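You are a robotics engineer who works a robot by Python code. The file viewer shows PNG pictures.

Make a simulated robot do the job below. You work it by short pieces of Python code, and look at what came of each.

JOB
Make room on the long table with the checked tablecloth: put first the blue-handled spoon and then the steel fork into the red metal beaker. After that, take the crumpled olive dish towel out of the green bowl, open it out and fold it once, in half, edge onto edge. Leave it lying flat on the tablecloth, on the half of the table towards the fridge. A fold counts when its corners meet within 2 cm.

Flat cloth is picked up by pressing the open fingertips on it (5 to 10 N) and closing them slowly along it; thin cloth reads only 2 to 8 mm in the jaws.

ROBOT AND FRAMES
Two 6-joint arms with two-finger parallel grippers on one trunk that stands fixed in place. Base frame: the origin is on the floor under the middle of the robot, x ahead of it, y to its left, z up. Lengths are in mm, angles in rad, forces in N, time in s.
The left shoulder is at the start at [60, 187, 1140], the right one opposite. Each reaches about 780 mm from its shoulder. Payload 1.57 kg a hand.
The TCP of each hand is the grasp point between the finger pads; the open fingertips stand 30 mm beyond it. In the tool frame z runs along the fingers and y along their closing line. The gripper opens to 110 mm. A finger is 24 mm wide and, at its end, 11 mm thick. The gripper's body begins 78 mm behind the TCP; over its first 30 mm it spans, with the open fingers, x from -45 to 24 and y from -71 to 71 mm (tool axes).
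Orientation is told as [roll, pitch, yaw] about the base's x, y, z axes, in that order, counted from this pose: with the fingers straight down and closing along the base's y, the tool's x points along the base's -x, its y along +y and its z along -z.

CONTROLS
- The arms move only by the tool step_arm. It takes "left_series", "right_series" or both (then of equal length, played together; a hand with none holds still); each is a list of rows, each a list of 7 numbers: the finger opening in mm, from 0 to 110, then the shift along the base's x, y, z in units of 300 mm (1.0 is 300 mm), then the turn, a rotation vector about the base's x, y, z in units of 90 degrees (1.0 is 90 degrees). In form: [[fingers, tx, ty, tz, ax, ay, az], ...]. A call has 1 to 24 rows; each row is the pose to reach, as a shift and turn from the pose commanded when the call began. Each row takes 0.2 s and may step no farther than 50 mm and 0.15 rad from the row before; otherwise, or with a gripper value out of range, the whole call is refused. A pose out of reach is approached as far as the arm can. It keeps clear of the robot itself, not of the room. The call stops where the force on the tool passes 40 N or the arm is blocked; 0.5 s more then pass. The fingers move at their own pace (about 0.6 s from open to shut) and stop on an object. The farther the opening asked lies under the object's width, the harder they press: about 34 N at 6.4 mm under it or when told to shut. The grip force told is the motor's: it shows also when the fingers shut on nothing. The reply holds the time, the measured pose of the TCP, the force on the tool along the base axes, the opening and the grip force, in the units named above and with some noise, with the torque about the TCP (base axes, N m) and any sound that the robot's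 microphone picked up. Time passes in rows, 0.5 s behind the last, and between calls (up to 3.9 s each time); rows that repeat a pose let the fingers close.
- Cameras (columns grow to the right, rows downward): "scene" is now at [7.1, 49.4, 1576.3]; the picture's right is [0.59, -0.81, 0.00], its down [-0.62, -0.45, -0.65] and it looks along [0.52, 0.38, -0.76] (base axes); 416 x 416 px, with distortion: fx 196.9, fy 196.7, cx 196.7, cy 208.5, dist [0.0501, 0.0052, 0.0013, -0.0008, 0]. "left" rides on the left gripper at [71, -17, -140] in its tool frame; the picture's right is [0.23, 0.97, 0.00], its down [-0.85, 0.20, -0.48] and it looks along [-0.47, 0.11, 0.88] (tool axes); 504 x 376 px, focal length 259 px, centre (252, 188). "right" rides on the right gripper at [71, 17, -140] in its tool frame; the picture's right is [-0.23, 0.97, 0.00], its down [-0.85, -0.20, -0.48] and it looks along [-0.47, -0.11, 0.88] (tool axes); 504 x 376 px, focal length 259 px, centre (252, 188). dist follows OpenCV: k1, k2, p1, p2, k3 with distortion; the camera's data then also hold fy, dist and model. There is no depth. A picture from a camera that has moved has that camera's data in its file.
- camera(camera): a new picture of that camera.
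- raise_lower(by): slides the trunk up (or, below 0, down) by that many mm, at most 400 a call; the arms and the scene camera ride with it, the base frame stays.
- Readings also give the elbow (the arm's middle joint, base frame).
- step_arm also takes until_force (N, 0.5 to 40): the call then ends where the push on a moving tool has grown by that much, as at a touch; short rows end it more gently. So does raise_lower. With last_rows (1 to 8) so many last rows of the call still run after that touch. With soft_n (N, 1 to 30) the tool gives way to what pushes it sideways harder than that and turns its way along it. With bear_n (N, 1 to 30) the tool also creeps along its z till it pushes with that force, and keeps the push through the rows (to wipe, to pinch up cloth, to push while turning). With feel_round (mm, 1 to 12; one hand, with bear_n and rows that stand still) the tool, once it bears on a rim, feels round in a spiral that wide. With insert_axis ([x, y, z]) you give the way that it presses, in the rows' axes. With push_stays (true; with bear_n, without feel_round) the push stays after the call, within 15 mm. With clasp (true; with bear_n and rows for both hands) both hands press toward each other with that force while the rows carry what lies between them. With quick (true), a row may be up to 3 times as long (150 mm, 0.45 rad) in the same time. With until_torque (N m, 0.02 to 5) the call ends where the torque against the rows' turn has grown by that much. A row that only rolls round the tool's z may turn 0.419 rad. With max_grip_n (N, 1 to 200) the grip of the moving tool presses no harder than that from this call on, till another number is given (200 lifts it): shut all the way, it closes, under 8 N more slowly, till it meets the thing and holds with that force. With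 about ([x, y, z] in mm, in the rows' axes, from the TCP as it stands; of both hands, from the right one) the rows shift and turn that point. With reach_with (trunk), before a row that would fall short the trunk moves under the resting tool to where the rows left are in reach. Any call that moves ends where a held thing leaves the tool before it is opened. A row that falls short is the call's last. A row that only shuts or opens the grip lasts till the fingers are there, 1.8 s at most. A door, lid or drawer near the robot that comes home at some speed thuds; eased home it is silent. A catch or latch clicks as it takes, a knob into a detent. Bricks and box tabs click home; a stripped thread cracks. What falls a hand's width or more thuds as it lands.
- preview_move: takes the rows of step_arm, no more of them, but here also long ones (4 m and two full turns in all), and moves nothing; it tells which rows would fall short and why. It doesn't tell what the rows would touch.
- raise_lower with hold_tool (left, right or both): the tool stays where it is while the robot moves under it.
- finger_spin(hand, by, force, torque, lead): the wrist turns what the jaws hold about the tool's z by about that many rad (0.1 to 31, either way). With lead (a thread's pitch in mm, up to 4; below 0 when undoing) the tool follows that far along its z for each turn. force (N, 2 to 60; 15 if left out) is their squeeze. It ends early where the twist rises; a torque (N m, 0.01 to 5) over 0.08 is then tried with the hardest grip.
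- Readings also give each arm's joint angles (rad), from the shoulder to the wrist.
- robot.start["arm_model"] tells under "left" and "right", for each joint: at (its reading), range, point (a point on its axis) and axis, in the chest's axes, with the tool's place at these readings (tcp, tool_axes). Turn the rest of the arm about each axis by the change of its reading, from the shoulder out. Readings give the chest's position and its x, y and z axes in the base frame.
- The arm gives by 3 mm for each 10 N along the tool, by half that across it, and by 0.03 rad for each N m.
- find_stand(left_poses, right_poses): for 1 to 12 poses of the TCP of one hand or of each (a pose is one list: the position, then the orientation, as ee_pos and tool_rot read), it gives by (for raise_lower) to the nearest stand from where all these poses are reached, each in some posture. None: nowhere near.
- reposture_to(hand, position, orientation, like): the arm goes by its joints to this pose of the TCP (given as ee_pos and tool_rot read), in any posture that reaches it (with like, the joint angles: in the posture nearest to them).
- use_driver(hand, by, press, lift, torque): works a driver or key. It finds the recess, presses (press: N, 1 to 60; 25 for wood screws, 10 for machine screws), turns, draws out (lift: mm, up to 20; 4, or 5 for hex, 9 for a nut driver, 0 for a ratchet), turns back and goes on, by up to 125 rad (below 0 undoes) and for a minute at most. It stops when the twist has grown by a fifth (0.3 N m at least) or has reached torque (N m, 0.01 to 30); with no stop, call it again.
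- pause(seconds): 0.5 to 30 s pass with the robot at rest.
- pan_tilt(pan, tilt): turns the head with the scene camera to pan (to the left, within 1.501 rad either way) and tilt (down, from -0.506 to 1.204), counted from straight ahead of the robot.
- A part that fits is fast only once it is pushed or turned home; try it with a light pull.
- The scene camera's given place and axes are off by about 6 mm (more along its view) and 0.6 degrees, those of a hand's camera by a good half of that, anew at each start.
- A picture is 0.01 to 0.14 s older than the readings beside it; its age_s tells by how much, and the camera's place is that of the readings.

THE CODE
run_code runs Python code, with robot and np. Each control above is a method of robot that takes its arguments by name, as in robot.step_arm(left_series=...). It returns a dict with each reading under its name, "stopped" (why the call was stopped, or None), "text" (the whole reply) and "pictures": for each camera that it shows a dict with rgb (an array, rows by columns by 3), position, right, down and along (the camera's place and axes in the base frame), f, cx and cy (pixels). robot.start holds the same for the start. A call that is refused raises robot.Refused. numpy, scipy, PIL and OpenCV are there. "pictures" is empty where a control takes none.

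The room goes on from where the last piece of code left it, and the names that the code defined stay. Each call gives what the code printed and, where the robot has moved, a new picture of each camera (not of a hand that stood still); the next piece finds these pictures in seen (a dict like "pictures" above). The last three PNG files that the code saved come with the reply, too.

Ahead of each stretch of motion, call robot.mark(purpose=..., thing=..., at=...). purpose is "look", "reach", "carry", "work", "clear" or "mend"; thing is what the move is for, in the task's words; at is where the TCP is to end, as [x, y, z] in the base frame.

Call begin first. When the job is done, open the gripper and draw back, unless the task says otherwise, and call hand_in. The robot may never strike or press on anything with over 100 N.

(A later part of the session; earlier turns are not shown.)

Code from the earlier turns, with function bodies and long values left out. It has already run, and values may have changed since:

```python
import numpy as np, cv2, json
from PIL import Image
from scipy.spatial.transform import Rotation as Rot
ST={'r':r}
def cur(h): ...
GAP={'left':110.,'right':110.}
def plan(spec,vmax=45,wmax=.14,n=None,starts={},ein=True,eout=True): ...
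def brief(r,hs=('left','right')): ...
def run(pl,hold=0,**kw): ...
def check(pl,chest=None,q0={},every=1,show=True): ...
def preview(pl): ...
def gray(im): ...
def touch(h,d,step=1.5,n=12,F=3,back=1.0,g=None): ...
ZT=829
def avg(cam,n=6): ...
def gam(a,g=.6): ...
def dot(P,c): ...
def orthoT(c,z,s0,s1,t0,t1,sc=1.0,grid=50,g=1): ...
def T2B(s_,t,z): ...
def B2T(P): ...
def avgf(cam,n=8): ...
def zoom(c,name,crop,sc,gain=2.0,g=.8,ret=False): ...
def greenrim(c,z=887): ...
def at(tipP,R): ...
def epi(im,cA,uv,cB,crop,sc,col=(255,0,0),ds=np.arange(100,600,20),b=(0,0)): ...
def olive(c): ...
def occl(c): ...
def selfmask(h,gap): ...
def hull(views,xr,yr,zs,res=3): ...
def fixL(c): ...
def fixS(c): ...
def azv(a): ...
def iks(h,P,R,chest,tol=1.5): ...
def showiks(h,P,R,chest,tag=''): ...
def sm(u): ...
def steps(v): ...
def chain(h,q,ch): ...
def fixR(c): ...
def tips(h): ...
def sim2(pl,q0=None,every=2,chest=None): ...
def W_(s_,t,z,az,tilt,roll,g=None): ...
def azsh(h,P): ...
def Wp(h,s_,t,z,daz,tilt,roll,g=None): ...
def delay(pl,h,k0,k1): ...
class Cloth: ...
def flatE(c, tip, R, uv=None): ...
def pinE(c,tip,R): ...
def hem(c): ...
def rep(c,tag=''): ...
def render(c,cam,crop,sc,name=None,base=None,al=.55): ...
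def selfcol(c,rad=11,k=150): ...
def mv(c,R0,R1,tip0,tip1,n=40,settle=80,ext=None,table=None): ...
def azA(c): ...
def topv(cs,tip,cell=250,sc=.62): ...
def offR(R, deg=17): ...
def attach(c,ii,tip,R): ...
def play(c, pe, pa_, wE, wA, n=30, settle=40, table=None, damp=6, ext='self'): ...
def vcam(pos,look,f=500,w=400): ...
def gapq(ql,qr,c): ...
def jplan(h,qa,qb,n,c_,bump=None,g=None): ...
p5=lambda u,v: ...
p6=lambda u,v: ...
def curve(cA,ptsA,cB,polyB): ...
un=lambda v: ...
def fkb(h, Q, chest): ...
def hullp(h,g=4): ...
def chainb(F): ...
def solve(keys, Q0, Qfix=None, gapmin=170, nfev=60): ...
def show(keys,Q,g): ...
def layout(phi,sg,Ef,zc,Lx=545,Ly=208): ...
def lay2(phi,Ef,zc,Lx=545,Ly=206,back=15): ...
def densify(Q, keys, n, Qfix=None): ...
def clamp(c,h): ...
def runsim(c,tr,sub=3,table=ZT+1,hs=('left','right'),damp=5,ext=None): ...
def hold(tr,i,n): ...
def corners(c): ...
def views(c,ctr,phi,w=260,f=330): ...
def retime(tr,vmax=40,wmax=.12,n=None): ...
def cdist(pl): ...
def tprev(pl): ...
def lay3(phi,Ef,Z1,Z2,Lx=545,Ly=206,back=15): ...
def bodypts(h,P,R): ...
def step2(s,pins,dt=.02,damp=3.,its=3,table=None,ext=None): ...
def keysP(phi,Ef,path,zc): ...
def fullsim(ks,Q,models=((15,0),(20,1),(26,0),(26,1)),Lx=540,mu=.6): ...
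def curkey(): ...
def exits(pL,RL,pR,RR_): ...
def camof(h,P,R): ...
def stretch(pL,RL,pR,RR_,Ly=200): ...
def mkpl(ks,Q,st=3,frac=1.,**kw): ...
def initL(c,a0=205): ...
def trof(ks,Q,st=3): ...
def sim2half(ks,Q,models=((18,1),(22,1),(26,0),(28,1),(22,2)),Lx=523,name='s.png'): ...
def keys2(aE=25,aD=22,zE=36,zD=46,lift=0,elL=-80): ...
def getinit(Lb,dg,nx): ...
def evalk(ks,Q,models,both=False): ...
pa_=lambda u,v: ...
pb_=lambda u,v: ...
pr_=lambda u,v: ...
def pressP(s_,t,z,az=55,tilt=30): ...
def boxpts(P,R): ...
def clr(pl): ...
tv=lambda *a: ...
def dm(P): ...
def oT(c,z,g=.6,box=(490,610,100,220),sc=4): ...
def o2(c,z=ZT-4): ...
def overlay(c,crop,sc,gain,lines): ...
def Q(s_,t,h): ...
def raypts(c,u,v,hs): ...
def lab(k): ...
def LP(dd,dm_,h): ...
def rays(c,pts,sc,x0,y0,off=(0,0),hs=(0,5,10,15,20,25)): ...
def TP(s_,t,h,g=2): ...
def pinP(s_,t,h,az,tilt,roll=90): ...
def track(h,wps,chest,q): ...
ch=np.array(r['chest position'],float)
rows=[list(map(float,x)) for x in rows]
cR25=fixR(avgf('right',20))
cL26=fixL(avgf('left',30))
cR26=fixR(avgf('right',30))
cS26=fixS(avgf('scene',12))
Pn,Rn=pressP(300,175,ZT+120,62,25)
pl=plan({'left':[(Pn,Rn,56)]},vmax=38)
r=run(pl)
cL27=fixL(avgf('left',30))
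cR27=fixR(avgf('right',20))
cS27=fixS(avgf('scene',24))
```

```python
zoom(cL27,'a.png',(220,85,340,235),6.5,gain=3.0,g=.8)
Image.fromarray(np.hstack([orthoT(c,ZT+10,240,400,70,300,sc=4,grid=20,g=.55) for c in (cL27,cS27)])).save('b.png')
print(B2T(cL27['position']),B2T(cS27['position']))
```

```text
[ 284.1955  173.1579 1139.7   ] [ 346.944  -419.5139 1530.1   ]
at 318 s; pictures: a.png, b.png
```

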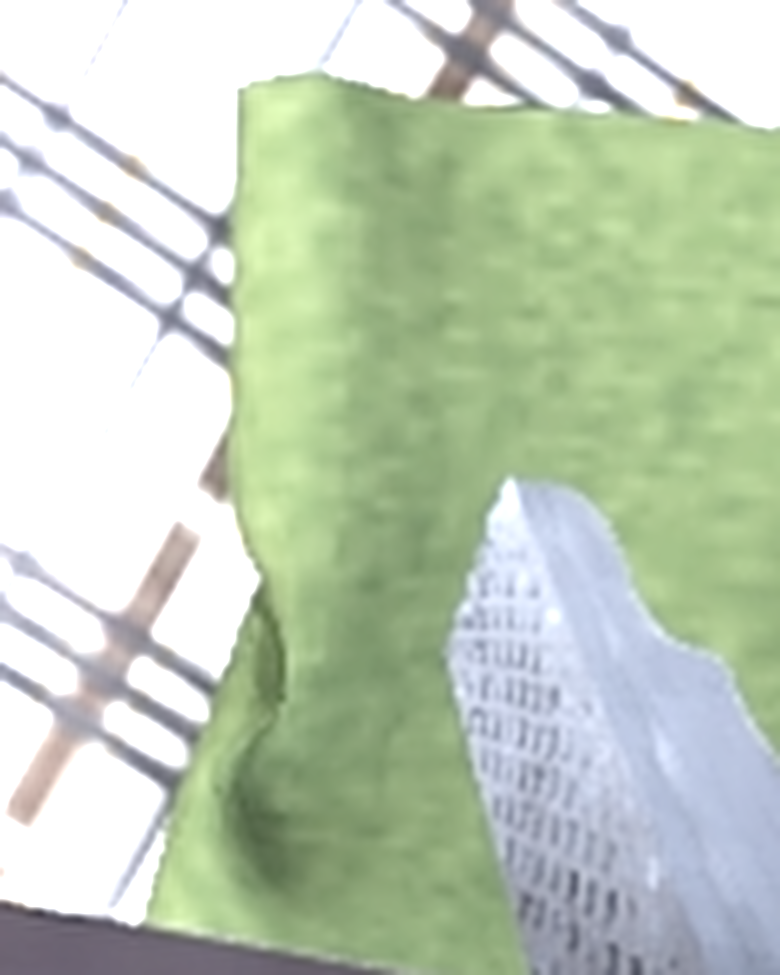

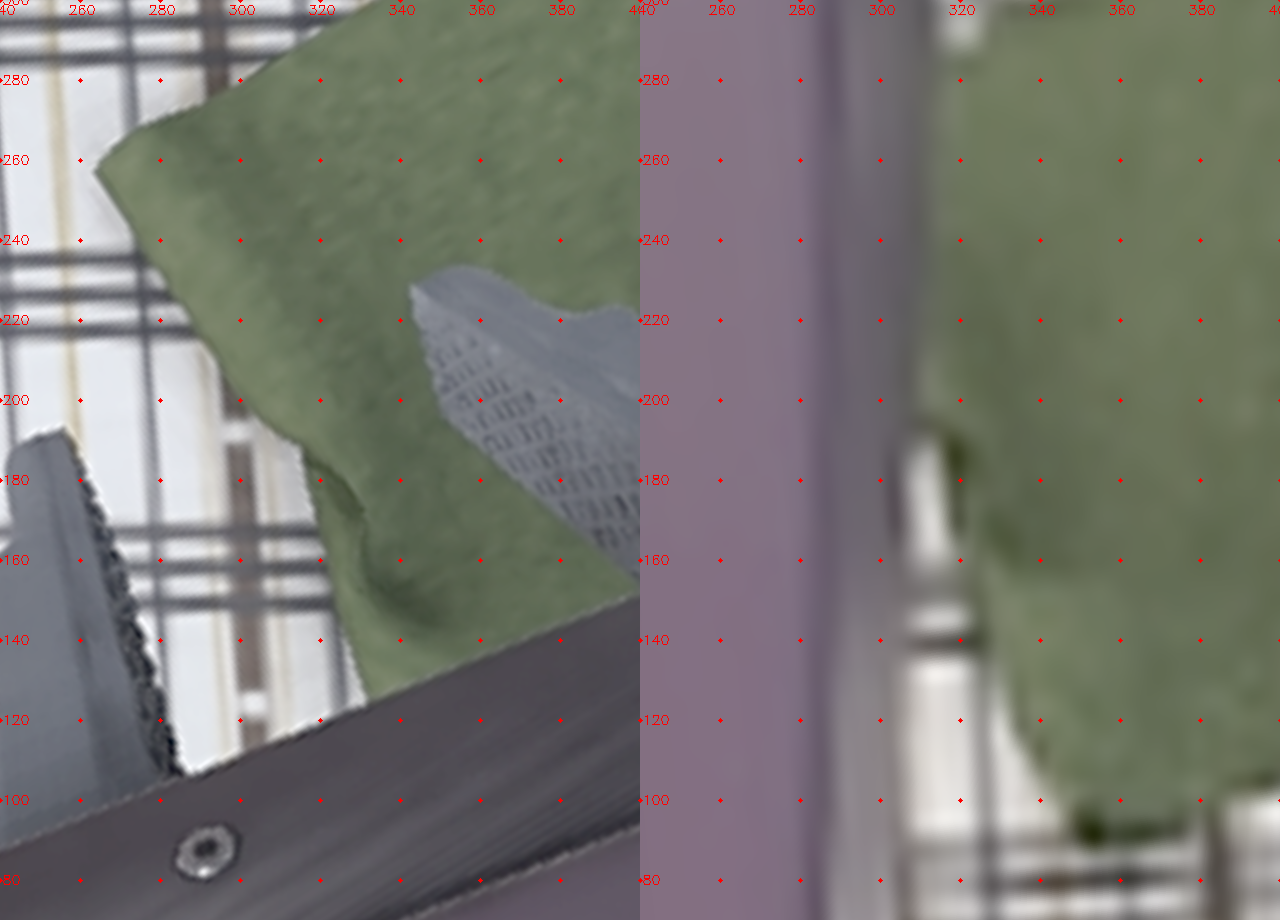

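```python
Pg,Rg=pressP(332,152,ZT+5.5,58,22);Ph,_=pressP(330,152,ZT+42,58,22)
robot.mark(purpose="mend",thing="olive dish towel (pinch the fold)",at=[float(x) for x in Pg])
pl=plan({'left':[(Ph,Rg,44),(Pg,Rg,44)]},vmax=22)
print(len(pl['left'][0]),tprev(pl),clr(pl))
r=run(pl,until_force=5)
P2,R2_,_=cur('left');print(B2T(P2+R2_@[-12,0,30]))
cL28=fixL(avgf('left',12));cS28=fixS(avgf('scene',12))
zoom(cL28,'a.png',(150,60,380,250),4,gain=2.2,g=.7)
```

```text
9 every row is in reach [131, 126, 117, 107, 100, 97, 95, 95, 94]
t 323.4 stopped: None
  left [422.9, 433.0, 865.7] [0.0, 0.382, -2.125] F [-0.2, -0.3, 0.5] gap 44.6 grip 0.0 q [0.49, 0.688, 0.0, 1.967, -0.916, 0.237, -1.747]
   left joints allow a turn about the tool's z of: [1.222, -4.712] | chest position: [1.1, 2.1, 1098.8]
[331.25756306 149.78135703 833.3890472 ]
at 324 s; pictures: scene, left, a.png
```

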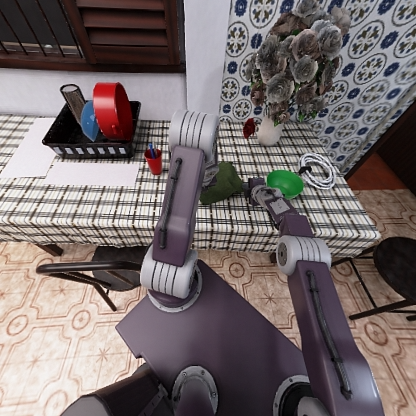

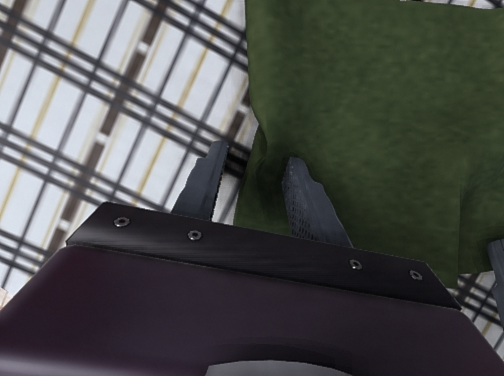

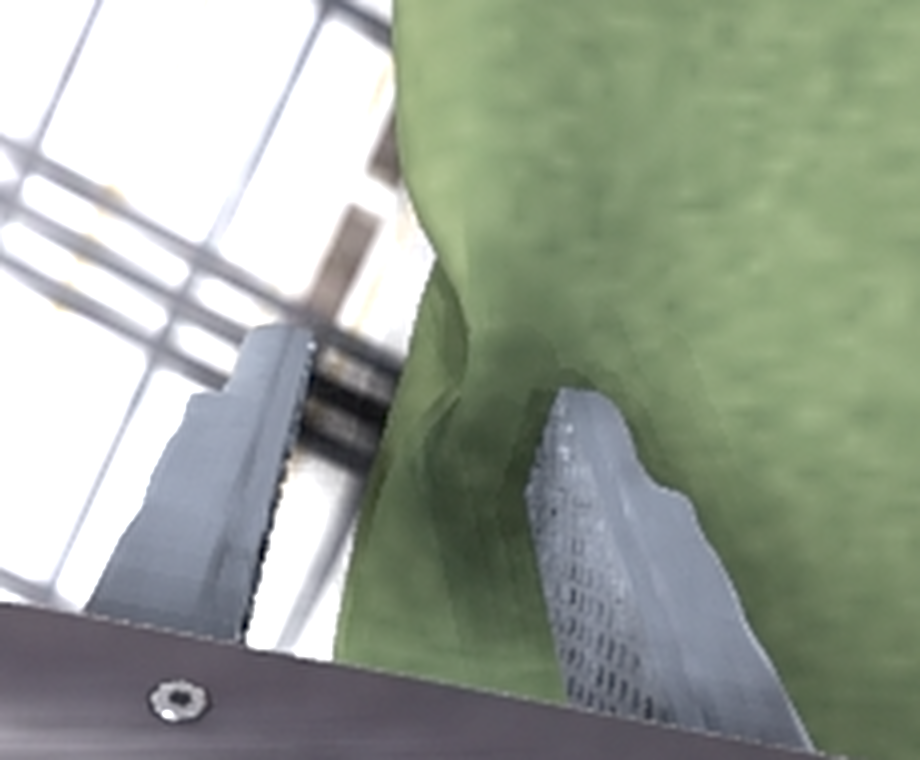

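```python
rows=[[g,0,0,z/300,0,0,0] for g,z in[(36,.6),(26,1.2),(16,1.6),(7,1.9),(0,2),(0,2.1)]]
r=robot.step_arm(left_series=[list(map(float,x)) for x in rows]);ST['r']=r;GAP['left']=0;brief(r,['left'])
if r['left_finger_gap']>0.8:
    P1,R1,_=cur('left');u=tv(np.cos(np.radians(196)),np.sin(np.radians(196)),0)
    Pn=P1+24*u+np.array([0,0,5.])
    robot.mark(purpose="mend",thing="olive dish towel (draw the fold back)",at=[float(x) for x in Pn])
    pl=plan({'left':[(P1+8*u+np.array([0,0,4.]),R1,0),(Pn,R1,0)]},vmax=6)
    r=run(pl);print(r['right_wrist_force'])
cL29=fixL(avgf('left',16));cS29=fixS(avgf('scene',20));cR29=fixR(avgf('right',16))
Image.fromarray(np.hstack([orthoT(c,ZT-2,200,620,20,420,sc=2,grid=40,g=.6) for c in (cL29,cS29)])).save('b.png')
zoom(cR29,'c.png',(140,110,360,260),4.5,gain=2,g=.6)
```

```text
t 326.4 stopped: None
  left [423.7, 433.4, 869.0] [0.002, 0.382, -2.125] F [-0.3, -0.7, 0.9] gap 2.5 grip 26.1 q [0.489, 0.684, 0.0, 1.962, -0.88, 0.244, -1.784]
   left joints allow a turn about the tool's z of: [1.222, -4.712] | chest position: [1.0, 2.0, 1098.8]
t 328.1 stopped: None
  left [403.6, 445.7, 873.7] [0.006, 0.383, -2.125] F [1.9, -1.0, -0.5] gap 2.5 grip 25.9 q [0.553, 0.646, 0.0, 2.016, -0.904, 0.208, -1.815]
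   left joints allow a turn about the tool's z of: [1.222, -4.887] | chest position: [1.2, 1.9, 1098.8]
[-0.8, -0.3, 3.3]
at 328 s; pictures: scene, left, b.png, c.png
```

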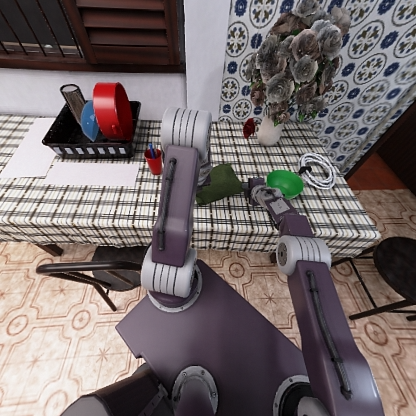

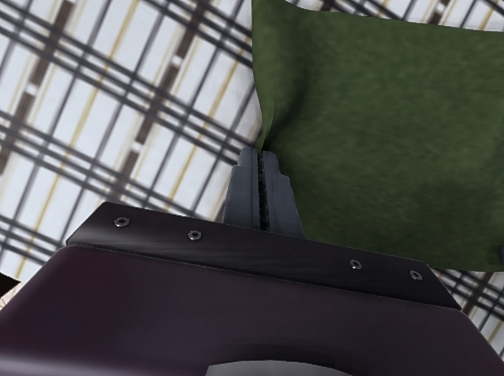

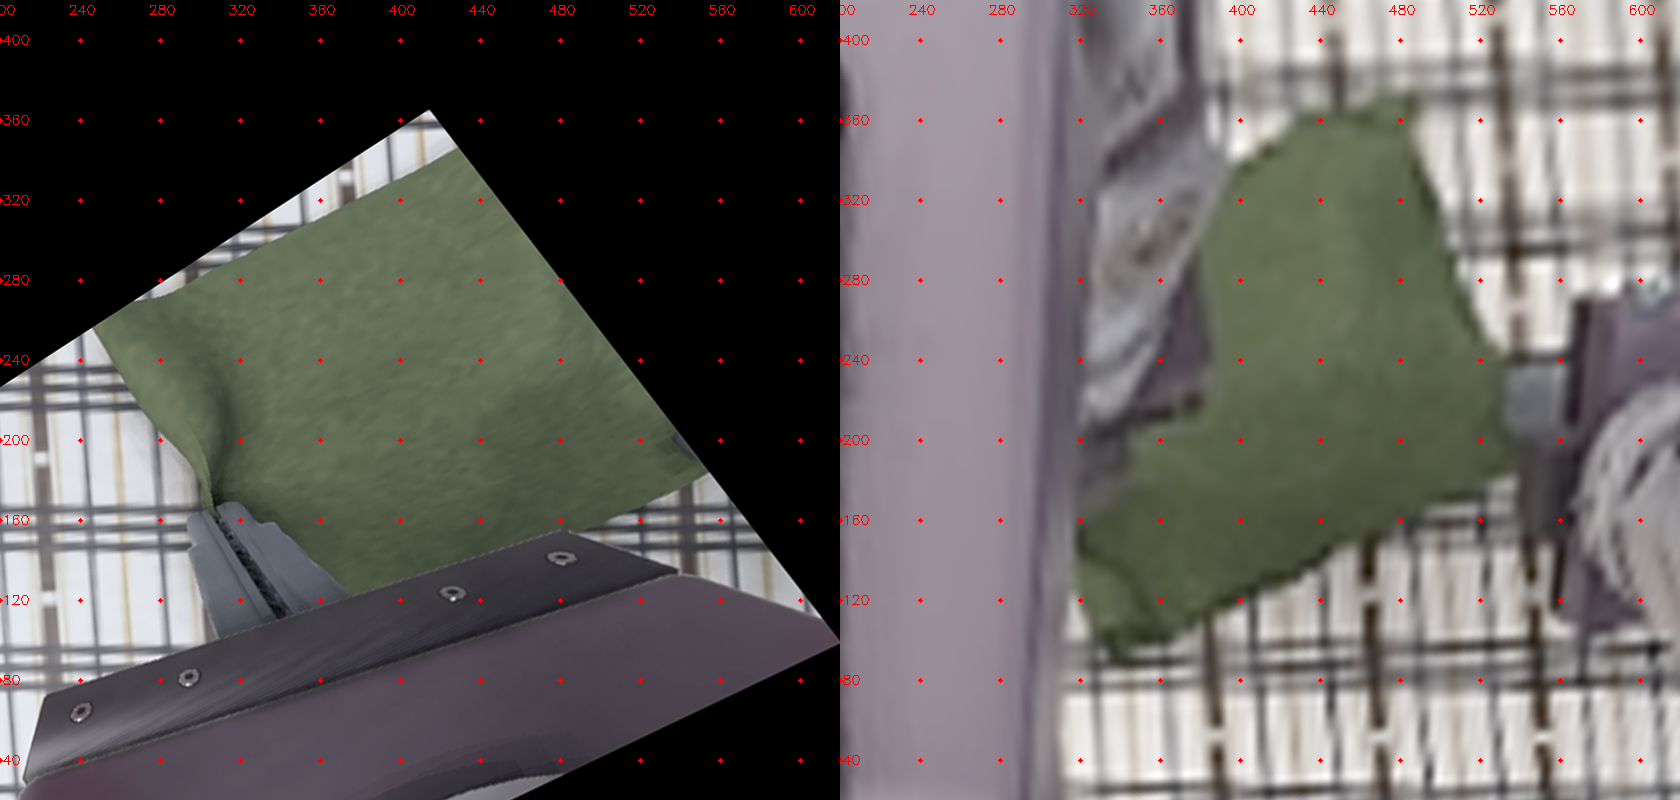

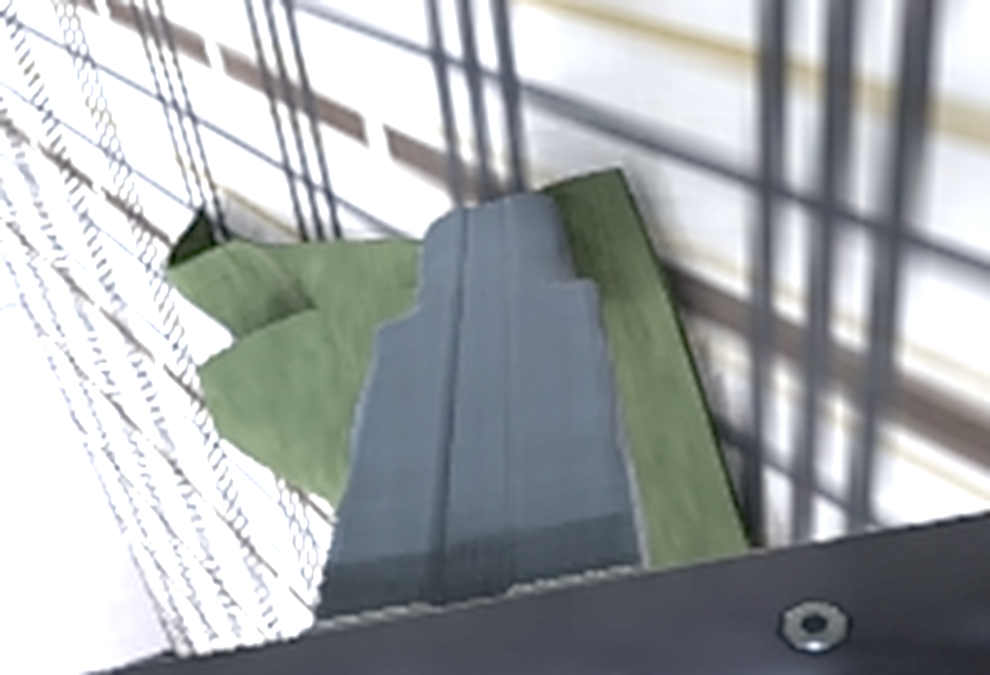

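```python
P1,R1,_=cur('left')
Pd,Rd=pressP(455,290,ZT+80,50,33)
robot.mark(purpose="clear",thing="olive dish towel",at=[float(x) for x in Pd])
b=-4*u
rows=[[0,*(b/300),0,0,0],[30,*(b/300),0,0,0]]
pl2=plan({'left':[(P1+b+np.array([0,0,45.]),R1,50),(P1+b+np.array([0,0,68.])+tv(40,45,0),R1,60),(Pd,Rd,70)]},vmax=34,starts={'left':(P1+b,R1,30)})
print(clr(pl2))
Pp,Rp,Gp=pl2['left']
for P,R,g in zip(Pp[1:],Rp[1:],Gp[1:]):
    rows.append([max(g,40),*((P-P1)/300),*(Rot.from_matrix(R@R1.T).as_rotvec()/(np.pi/2))])
rows=[list(map(float,x)) for x in rows]
t_=robot.preview_move(left_series=rows)['text'];print(t_)
if 'every' in t_:
    r=robot.step_arm(left_series=rows);ST['r']=r;GAP['left']=70;brief(r)
cL30=fixL(avgf('left',30));cS30=fixS(avgf('scene',20));cR30=fixR(avgf('right',30))
Image.fromarray(orthoT(cL30,ZT-4,360,560,260,420,sc=5,grid=20,g=.6)).save('a.png')
Image.fromarray(np.hstack([orthoT(c,ZT-2,200,620,20,420,sc=2,grid=40,g=.6) for c in (cL30,cS30)])).save('b.png')
zoom(cR30,'c.png',(160,135,260,215),10,gain=2,g=.6)
```

```text
[115, 115, 115, 114, 94, 73, 57, 45, 41, 47, 51, 53]
every row is in reach
t 331.8 stopped: None
  left [605.4, 426.2, 939.7] [0.0, 0.574, -2.271] F [-0.4, 0.2, 0.3] gap 69.6 grip 0.2 q [0.284, 0.911, 0.0, 1.21, -0.567, 0.6, -2.152]
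  right [591.4, 289.2, 860.0] [-0.924, 0.003, 2.498] F [-0.1, 0.8, 3.1] gap 0.0 grip 26.0 q [-0.66, 1.452, 0.0, 0.632, -2.18, -0.257, 0.461]
   left joints allow a turn about the tool's z of: [0.873, -5.061] | chest position: [1.5, 1.9, 1098.8]
at 332 s; pictures: scene, left, a.png, b.png, c.png
```

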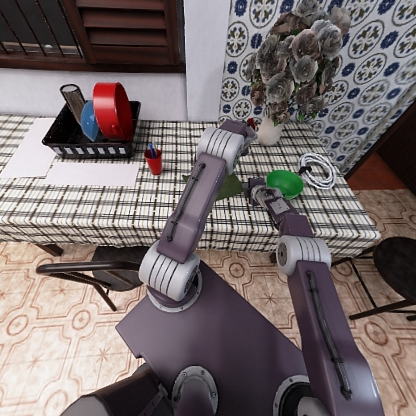

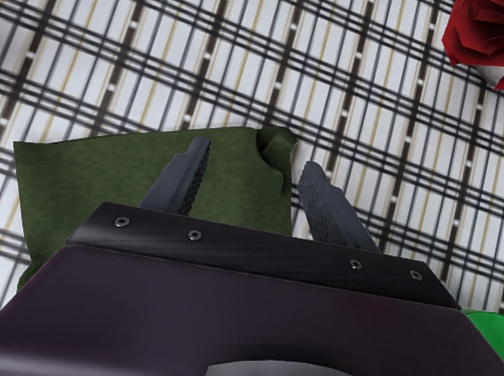

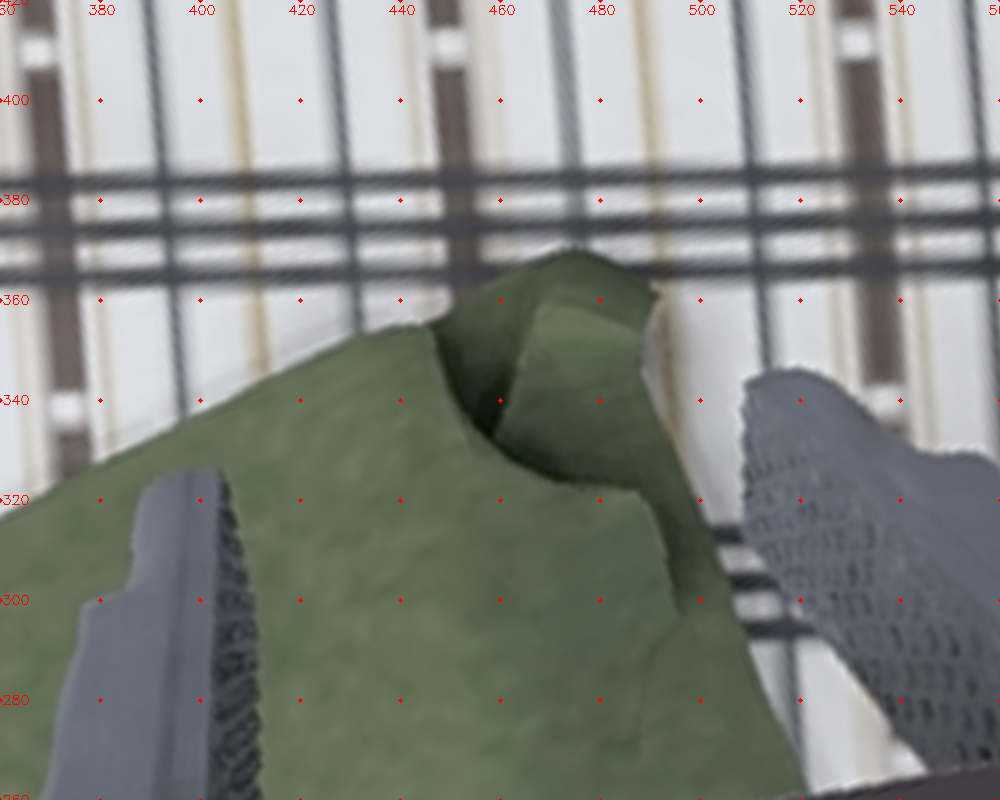

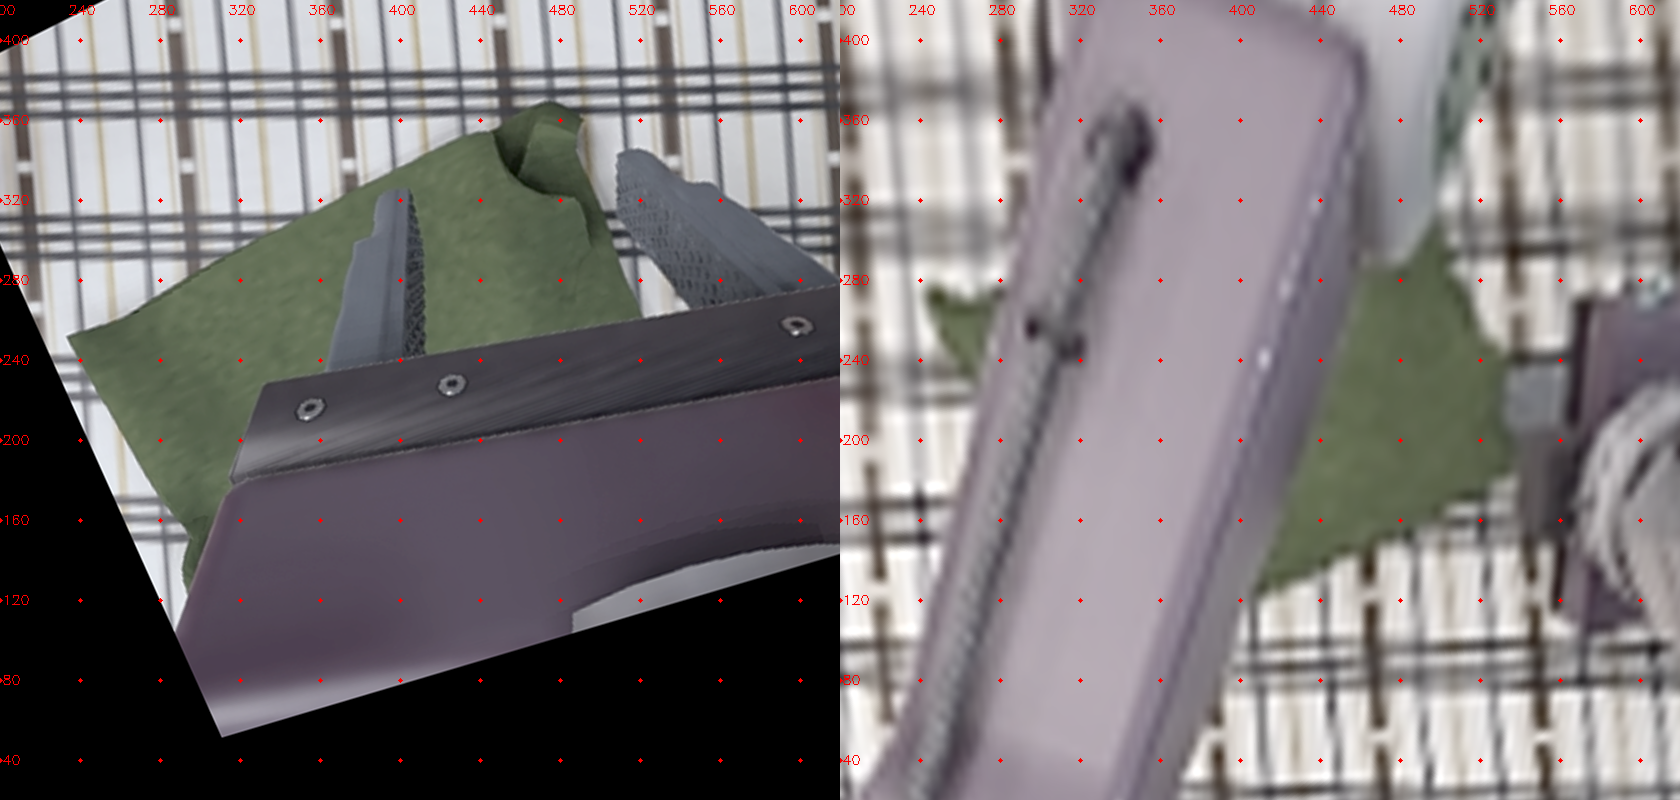

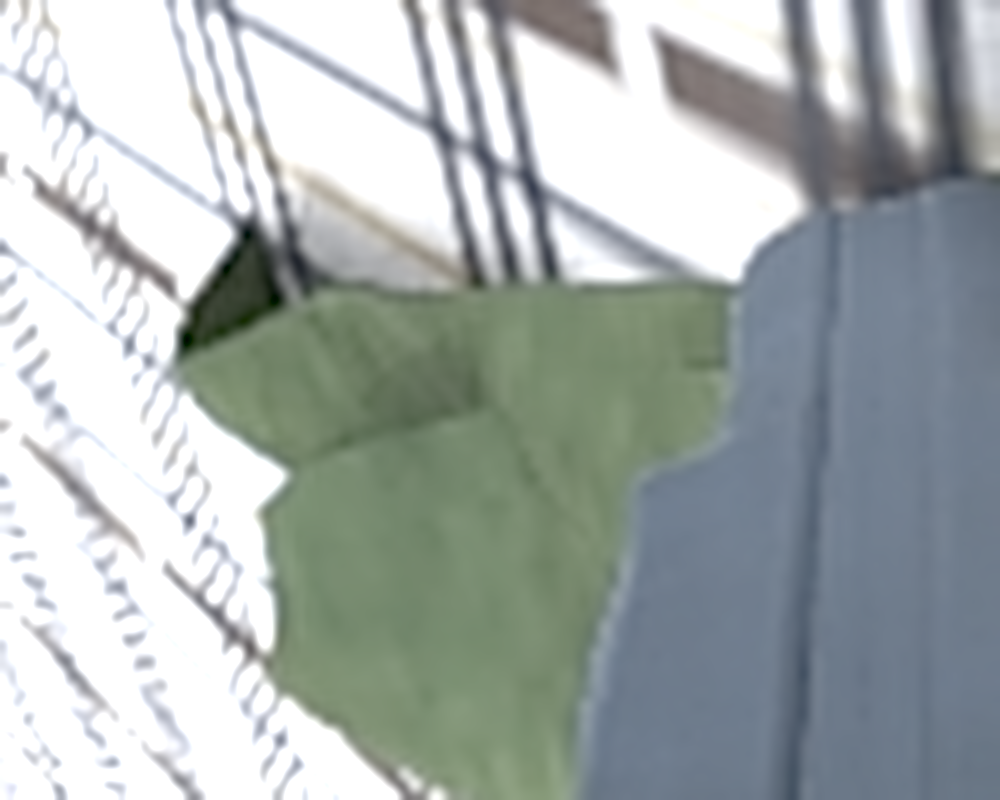

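```python
cL30=fixL(avgf('left',60));cR30=fixR(avgf('right',50))
zoom(cL30,'a.png',(235,110,315,210),10,gain=3.0,g=.8)
zoom(cR30,'b.png',(170,150,225,200),18,gain=2.6,g=.7)
print(B2T(cL30['position']),B2T(cR30['position']))
Image.fromarray(np.hstack([orthoT(c,ZT-4,420,560,260,400,sc=4,grid=20,g=.6) for c in (cL30,cR30)])).save('c.png')
```

```text
[ 442.6109  264.7576 1097.8   ] [645.4624  83.534  930.8   ]
at 332 s; pictures: a.png, b.png, c.png
```

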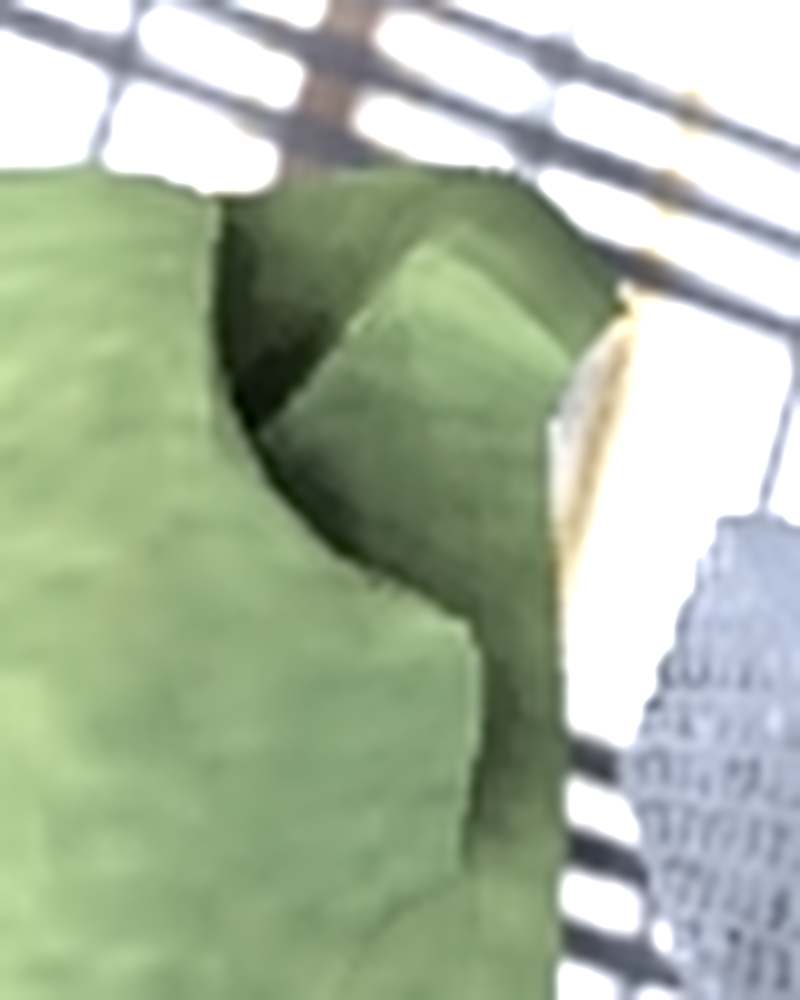

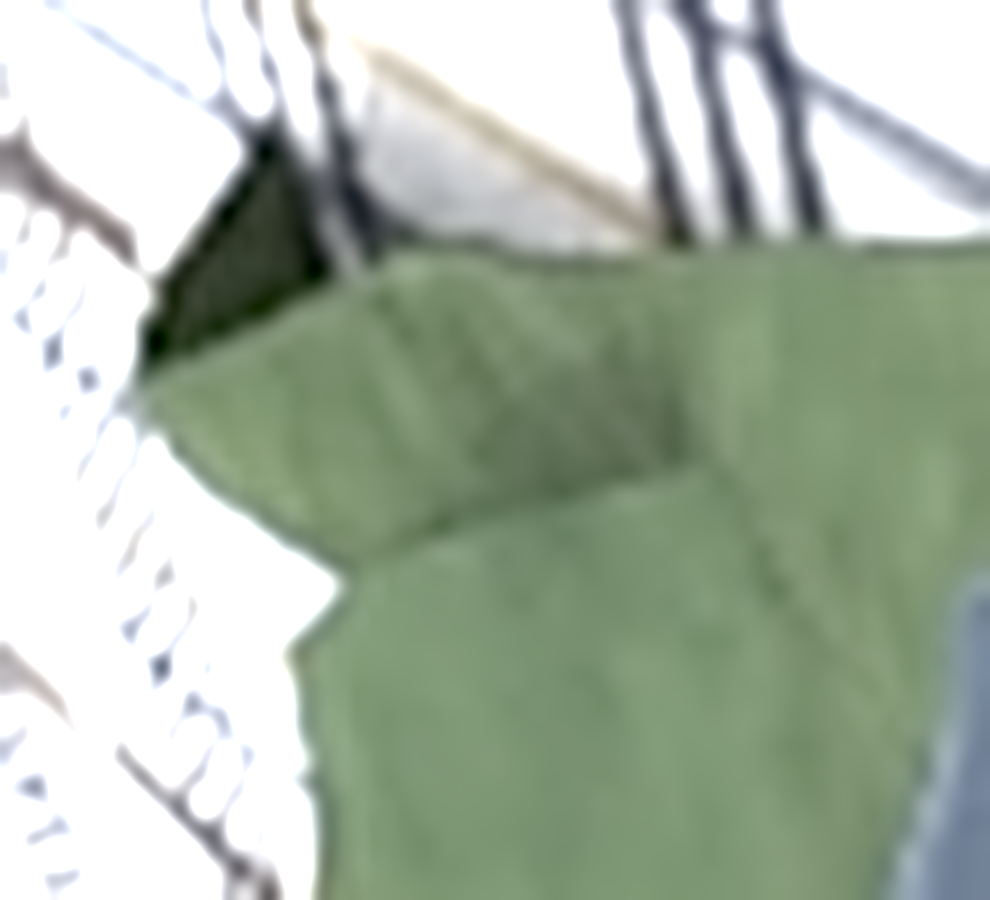

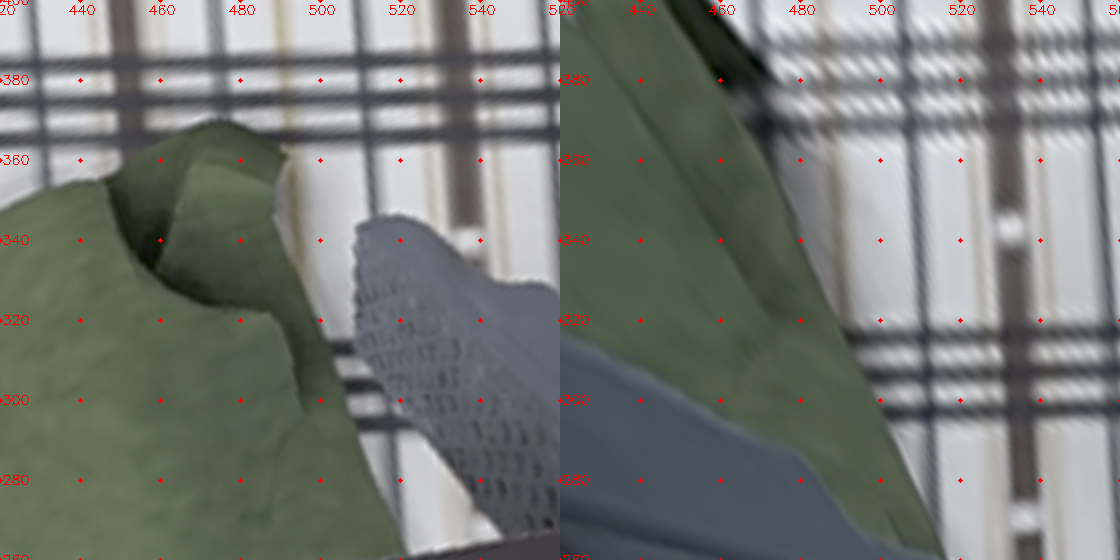

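```python
hs=(0,5,10,15,20,25,30)
print('left');rays(cL30,dict(C=(630,302),Ccrest=(510,172),Dtop=(432,240),Dright=(575,370),fe=(548,420),Dleft=(262,432),hood1=(218,198),hood2=(330,555),hood3=(472,625),hood4=(465,870)),10,235,110,off=(1,0),hs=hs)
print('right');rays(cR30,dict(C=(268,125),Cl=(150,330),Cr=(330,275),Dtop=(132,395),fe=(410,250),n=(345,580),hood1=(290,655),hood4=(710,468),hood3=(450,525)),18,170,150,off=(3,-2),hs=hs)
```

```text
left
C [(493, 362), (492, 360), (491, 358), (490, 357), (489, 355), (488, 353), (487, 351)]
Ccrest [(475, 370), (475, 368), (474, 366), (474, 364), (473, 363), (472, 361), (472, 359)]
Dtop [(470, 360), (469, 358), (469, 356), (468, 355), (468, 353), (467, 351), (467, 349)]
Dright [(490, 352), (489, 351), (488, 349), (487, 348), (486, 346), (485, 344), (485, 343)]
fe [(489, 346), (488, 345), (487, 343), (486, 342), (485, 340), (485, 339), (484, 337)]
Dleft [(460, 333), (460, 332), (459, 330), (459, 329), (459, 328), (459, 327), (458, 325)]
hood1 [(447, 355), (447, 353), (446, 352), (446, 350), (446, 348), (446, 347), (446, 345)]
hood2 [(472, 323), (471, 322), (471, 321), (470, 320), (470, 319), (469, 318), (469, 317)]
hood3 [(489, 322), (488, 321), (487, 320), (486, 319), (486, 318), (485, 317), (484, 316)]
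hood4 [(497, 297), (496, 296), (495, 296), (494, 295), (493, 294), (492, 294), (491, 293)]
right
C [(475, 380), (484, 366), (492, 352), (500, 338), (508, 324), (516, 309), (524, 295)]
Cl [(437, 422), (447, 406), (457, 390), (467, 374), (477, 358), (487, 342), (497, 326)]
Cr [(464, 376), (473, 362), (481, 348), (490, 334), (499, 320), (508, 306), (516, 292)]
Dtop [(425, 433), (436, 416), (446, 400), (457, 383), (467, 367), (478, 350), (489, 333)]
fe [(474, 359), (482, 345), (490, 332), (499, 319), (507, 306), (515, 293), (523, 280)]
n [(426, 392), (437, 378), (447, 363), (458, 348), (468, 334), (479, 319), (489, 304)]
hood1 [(408, 412), (419, 397), (430, 381), (442, 365), (453, 350), (465, 334), (476, 318)]
hood4 [(476, 317), (484, 305), (492, 294), (500, 283), (508, 272), (517, 261), (525, 250)]
hood3 [(446, 366), (455, 352), (465, 339), (475, 325), (484, 312), (494, 298), (503, 285)]
at 332 s; pictures: none, as the robot has not moved
```

```python
def hi(c,crop,sc,lo=None,hi_=None):
    a=c['f32'][crop[1]:crop[3],crop[0]:crop[2]];g=a[...,1]
    mk=(a[...,1]>a[...,2]*1.15)&(a[...,1]>a[...,0]*1.03)
    l,h=np.percentile(g[mk],[12,99.5]) if lo is None else (lo,hi_)
    g=cv2.resize(g,None,fx=sc,fy=sc,interpolation=cv2.INTER_CUBIC)
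    return (255*np.clip((g-l)/(h-l),0,1)).astype(np.uint8)
cL30=fixL(avgf('left',120));cR30=fixR(avgf('right',120))
Image.fromarray(hi(cL30,(225,115,320,240),8)).save('a.png')
Image.fromarray(hi(cR30,(170,135,300,215),9)).save('b.png')
```

```text
at 332 s; pictures: a.png, b.png
```

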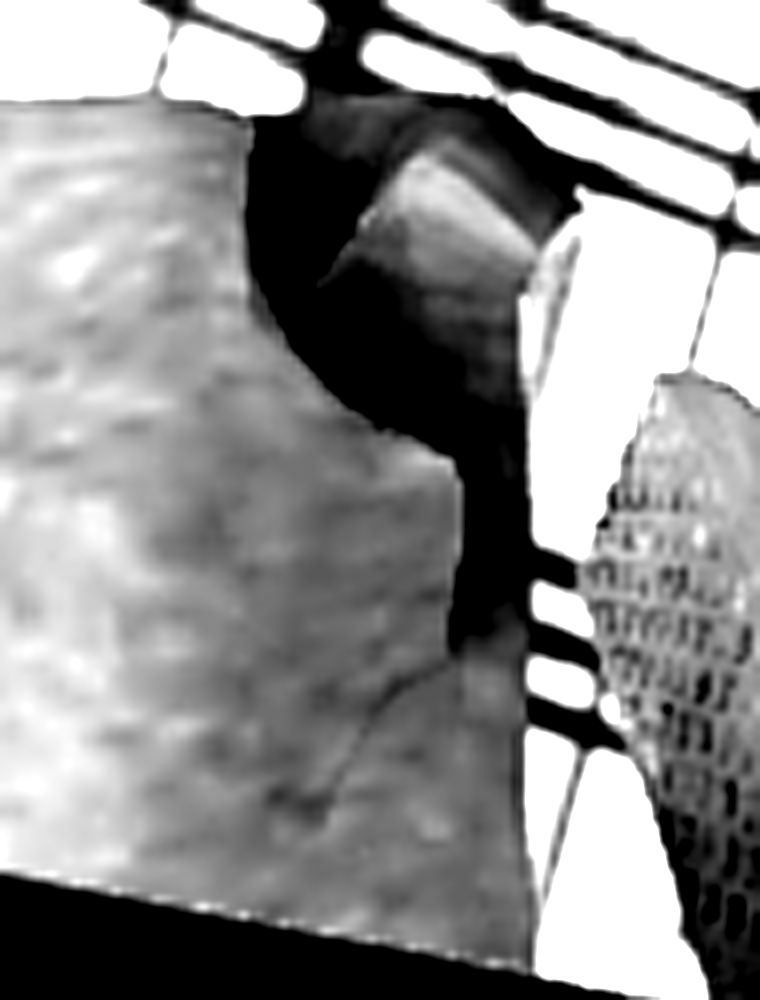

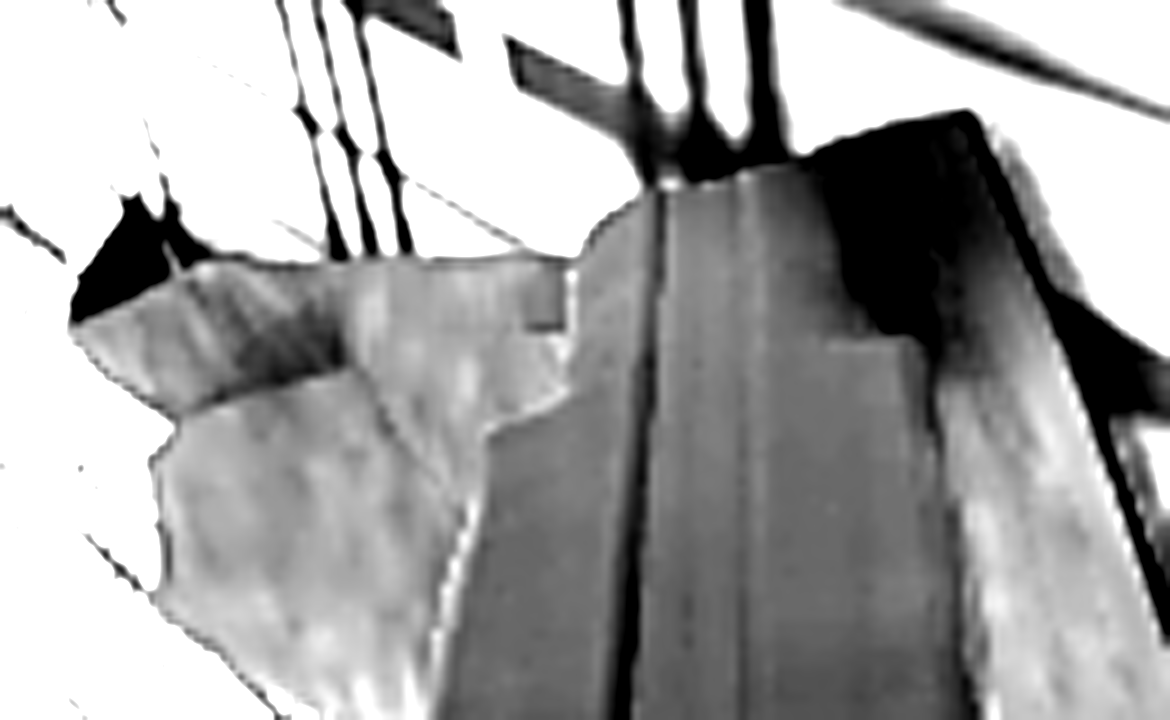

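```python
d2=tv(np.cos(np.radians(24)),np.sin(np.radians(24)),0);m2=tv(-np.sin(np.radians(24)),np.cos(np.radians(24)),0)
Ph,Rs=pressP(483,349,ZT+36,56,37);Pt,_=pressP(484,349,ZT+8,56,37);Pe,_=pressP(508,360,ZT+2,56,37)
plx=plan({'left':[(Ph,Rs,2),(Pt,Rs,2),(Pe,Rs,2)]},vmax=25);print(tprev(plx),clr(plx));_=sim2(plx,every=20)
robot.mark(purpose="mend",thing="olive dish towel (stroke the lower far corner flat)",at=[float(x) for x in Pe])
pl=plan({'left':[(Ph,Rs,2),(Pt,Rs,2)]},vmax=20)
if 'every' in tprev(plx):
    r=run(pl)
    r=touch('left',[0,0,-1],step=1.2,n=9,F=2.5)
P2,R2_,_=cur('left');print(B2T(P2+R2_@[-12,0,30]),r['right_wrist_force'])
cL31=fixL(avgf('left',16));cR31=fixR(avgf('right',20))
Image.fromarray(orthoT(cL31,ZT-4,400,560,280,400,sc=5,grid=20,g=.6)).save('a.png')
zoom(cR31,'b.png',(150,130,260,215),9,gain=2.2,g=.6)
```

```text
left hand would fall short: row 7, 8 (row 7: the arm is stretched; short by 17.0 mm and 0.0 rad; no clear posture reaches the last pose from here; it does with the tool turned by [0.14, -0.454, -0.227] rad about the base axes; with reach_with the robot looks for a place from which the rows are in reach) [54, 59, 67, 72, 68, 61, 59, 58, 59]
0 L [451. 301. 915.] [ 0.29  0.92  1.21 -0.56  0.6  -2.17] 0 | R [546. 210. 843.] [-0.66  1.45  0.63 -2.18 -0.26  0.46] 0 | sep 150 gap 179
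7 L [493. 360. 840.] [ 0.23  1.54  0.25 -0.54  0.89 -2.15] 9 | R [546. 210. 843.] [-0.66  1.45  0.63 -2.18 -0.26  0.46] 0 | sep 159 gap 147
8 L [501. 361. 840.] [ 0.22  1.54  0.25 -0.55  0.87 -2.14] 15 | R [546. 210. 843.] [-0.66  1.45  0.63 -2.18 -0.26  0.46] 0 | sep 158 gap 143
[452.94821457 291.0912424  907.99198456] [-0.1, 0.8, 3.1]
at 332 s; pictures: scene, a.png, b.png
```

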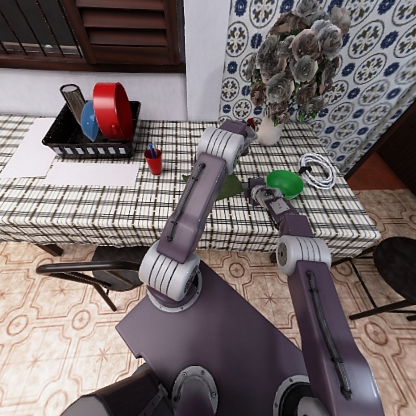

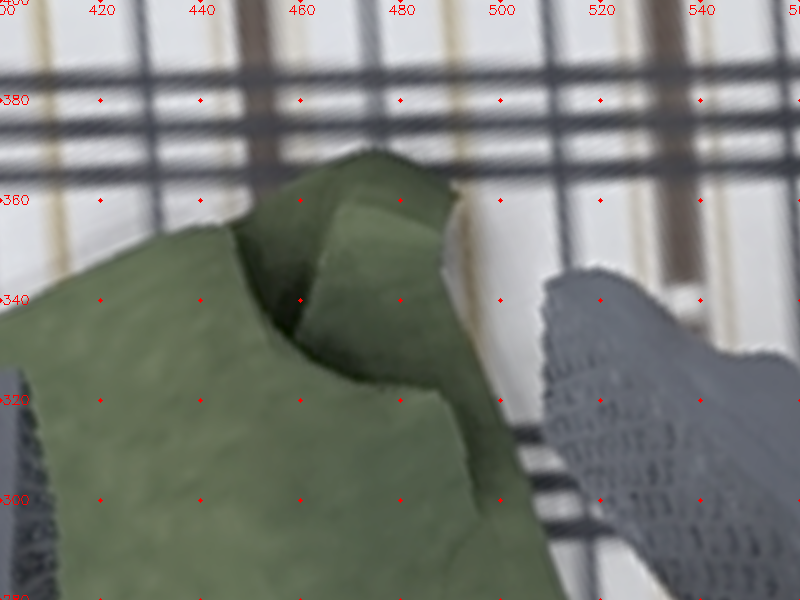

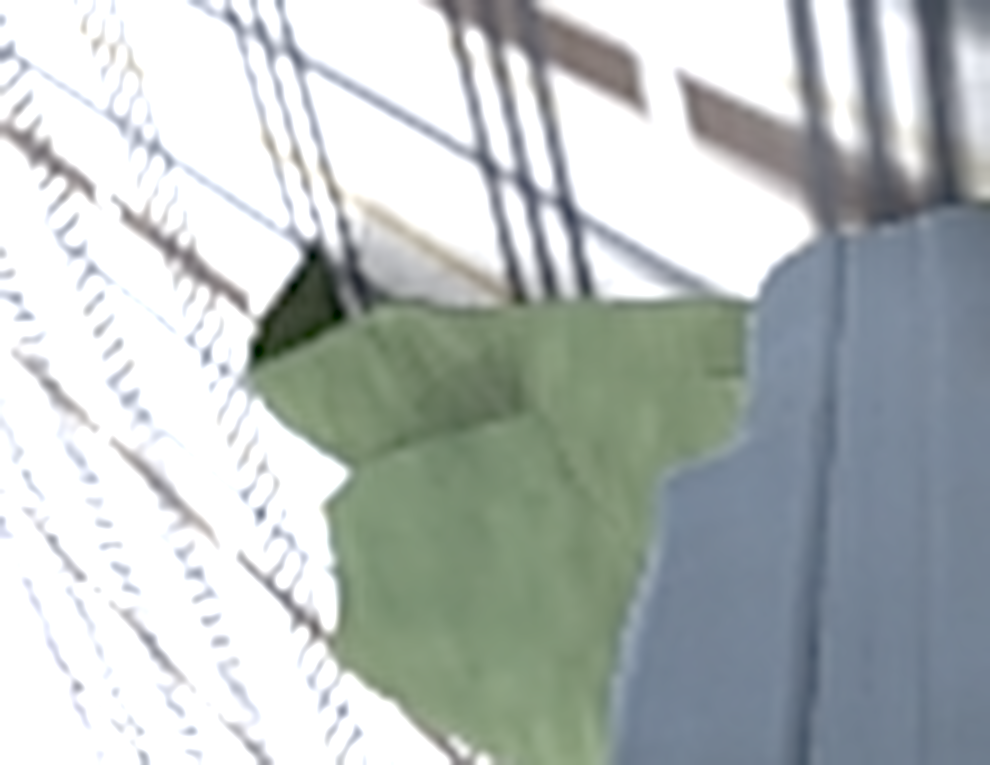

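```python
Ph,Rs=pressP(478,350,ZT+36,42,38);Pt,_=pressP(481,354,ZT+8,42,38);Pe,_=pressP(488,374,ZT+1,42,38)
plx=plan({'left':[(Ph,Rs,2),(Pt,Rs,2),(Pe,Rs,2)]},vmax=25);print(tprev(plx),clr(plx));_=sim2(plx,every=20)
for az,tl in[(42,42),(38,42),(46,44)]:
    Pe_,Re_=pressP(488,374,ZT+1,az,tl);print(az,tl,track('left',[(Pe_,Re_,2)],ch,np.array(ST['r']['left_joint angles'])))
```

```text
every row is in reach [54, 57, 62, 63, 57, 52, 54, 59, 65]
0 L [451. 301. 915.] [ 0.29  0.92  1.21 -0.56  0.6  -2.17] 0 | R [546. 210. 843.] [-0.66  1.45  0.63 -2.18 -0.26  0.46] 0 | sep 150 gap 179
8 L [487. 383. 838.] [ 0.31  1.54  0.25 -0.37  0.76 -2.52] 1 | R [546. 210. 843.] [-0.66  1.45  0.63 -2.18 -0.26  0.46] 0 | sep 183 gap 170
42 42 (array([ 0.3 ,  1.38,  0.65, -0.61,  0.51, -2.26]), 0)
38 42 (array([ 0.32,  1.34,  0.73, -0.57,  0.43, -2.35]), 0)
46 44 (array([ 0.27,  1.39,  0.65, -0.76,  0.54, -2.06]), 0)
at 332 s; pictures: scene
```

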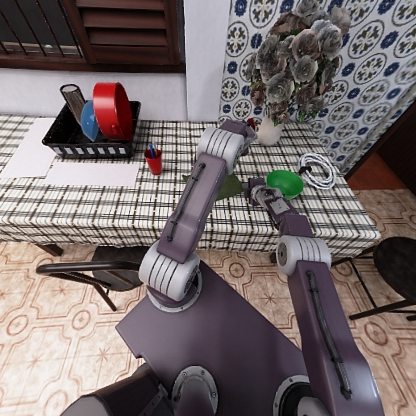

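```python
Ph,Rs=pressP(478,350,ZT+36,40,41);Pt,_=pressP(481,355,ZT+8,40,41);Pe,_=pressP(486,371,ZT+1,40,41)
robot.mark(purpose="mend",thing="olive dish towel (stroke the lower far corner flat)",at=[float(x) for x in Pe])
pl=plan({'left':[(Ph,Rs,2),(Pt,Rs,2)]},vmax=18)
t_=tprev(pl);print(t_,clr(pl))
if 'every' in t_:
    r=run(pl)
    r=touch('left',[0,0,-1],step=1.2,n=10,F=2.5)
P2,R2_,_=cur('left');print(B2T(P2+R2_@[-12,0,30]),r['right_wrist_force'])
cL31=fixL(avgf('left',16));cR31=fixR(avgf('right',20))
Image.fromarray(orthoT(cL31,ZT-4,400,560,280,400,sc=5,grid=20,g=.6)).save('a.png')
zoom(cR31,'b.png',(150,130,260,215),9,gain=2.2,g=.6)
```

```text
every row is in reach [54, 55, 58, 58, 56, 50, 44, 45, 48, 47]
t 333.9 stopped: None
  left [668.0, 442.0, 868.8] [-0.005, 0.72, -2.445] F [-0.1, 1.4, 1.7] gap 0.0 grip 25.8 q [0.3, 1.227, 0.0, 0.927, -0.728, 0.401, -2.149]
   left joints allow a turn about the tool's z of: [0.873, -5.061] | chest position: [1.6, 1.9, 1098.9]
t 336.2 stopped: stopped in row 9 (left hand): the force on the tool changed by as much as was asked; the commanded pose now lies on the row's line, as far along as the tool got
  left [668.5, 442.8, 862.8] [-0.005, 0.72, -2.445] F [0.1, 1.2, 1.5] gap 0.0 grip 26.7 q [0.3, 1.239, 0.0, 0.932, -0.757, 0.389, -2.117]
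   left joints allow a turn about the tool's z of: [0.873, -5.061] | chest position: [1.6, 1.8, 1098.8] | stopped in row 9 (left hand): the force on the tool changed by as much as was asked; the commanded pose now lies on the row's line, as far along as the tool got
[481.82577996 354.69053218 832.33349399] [-0.3, 0.1, 1.0]
at 336 s; pictures: scene, left, a.png, b.png
```

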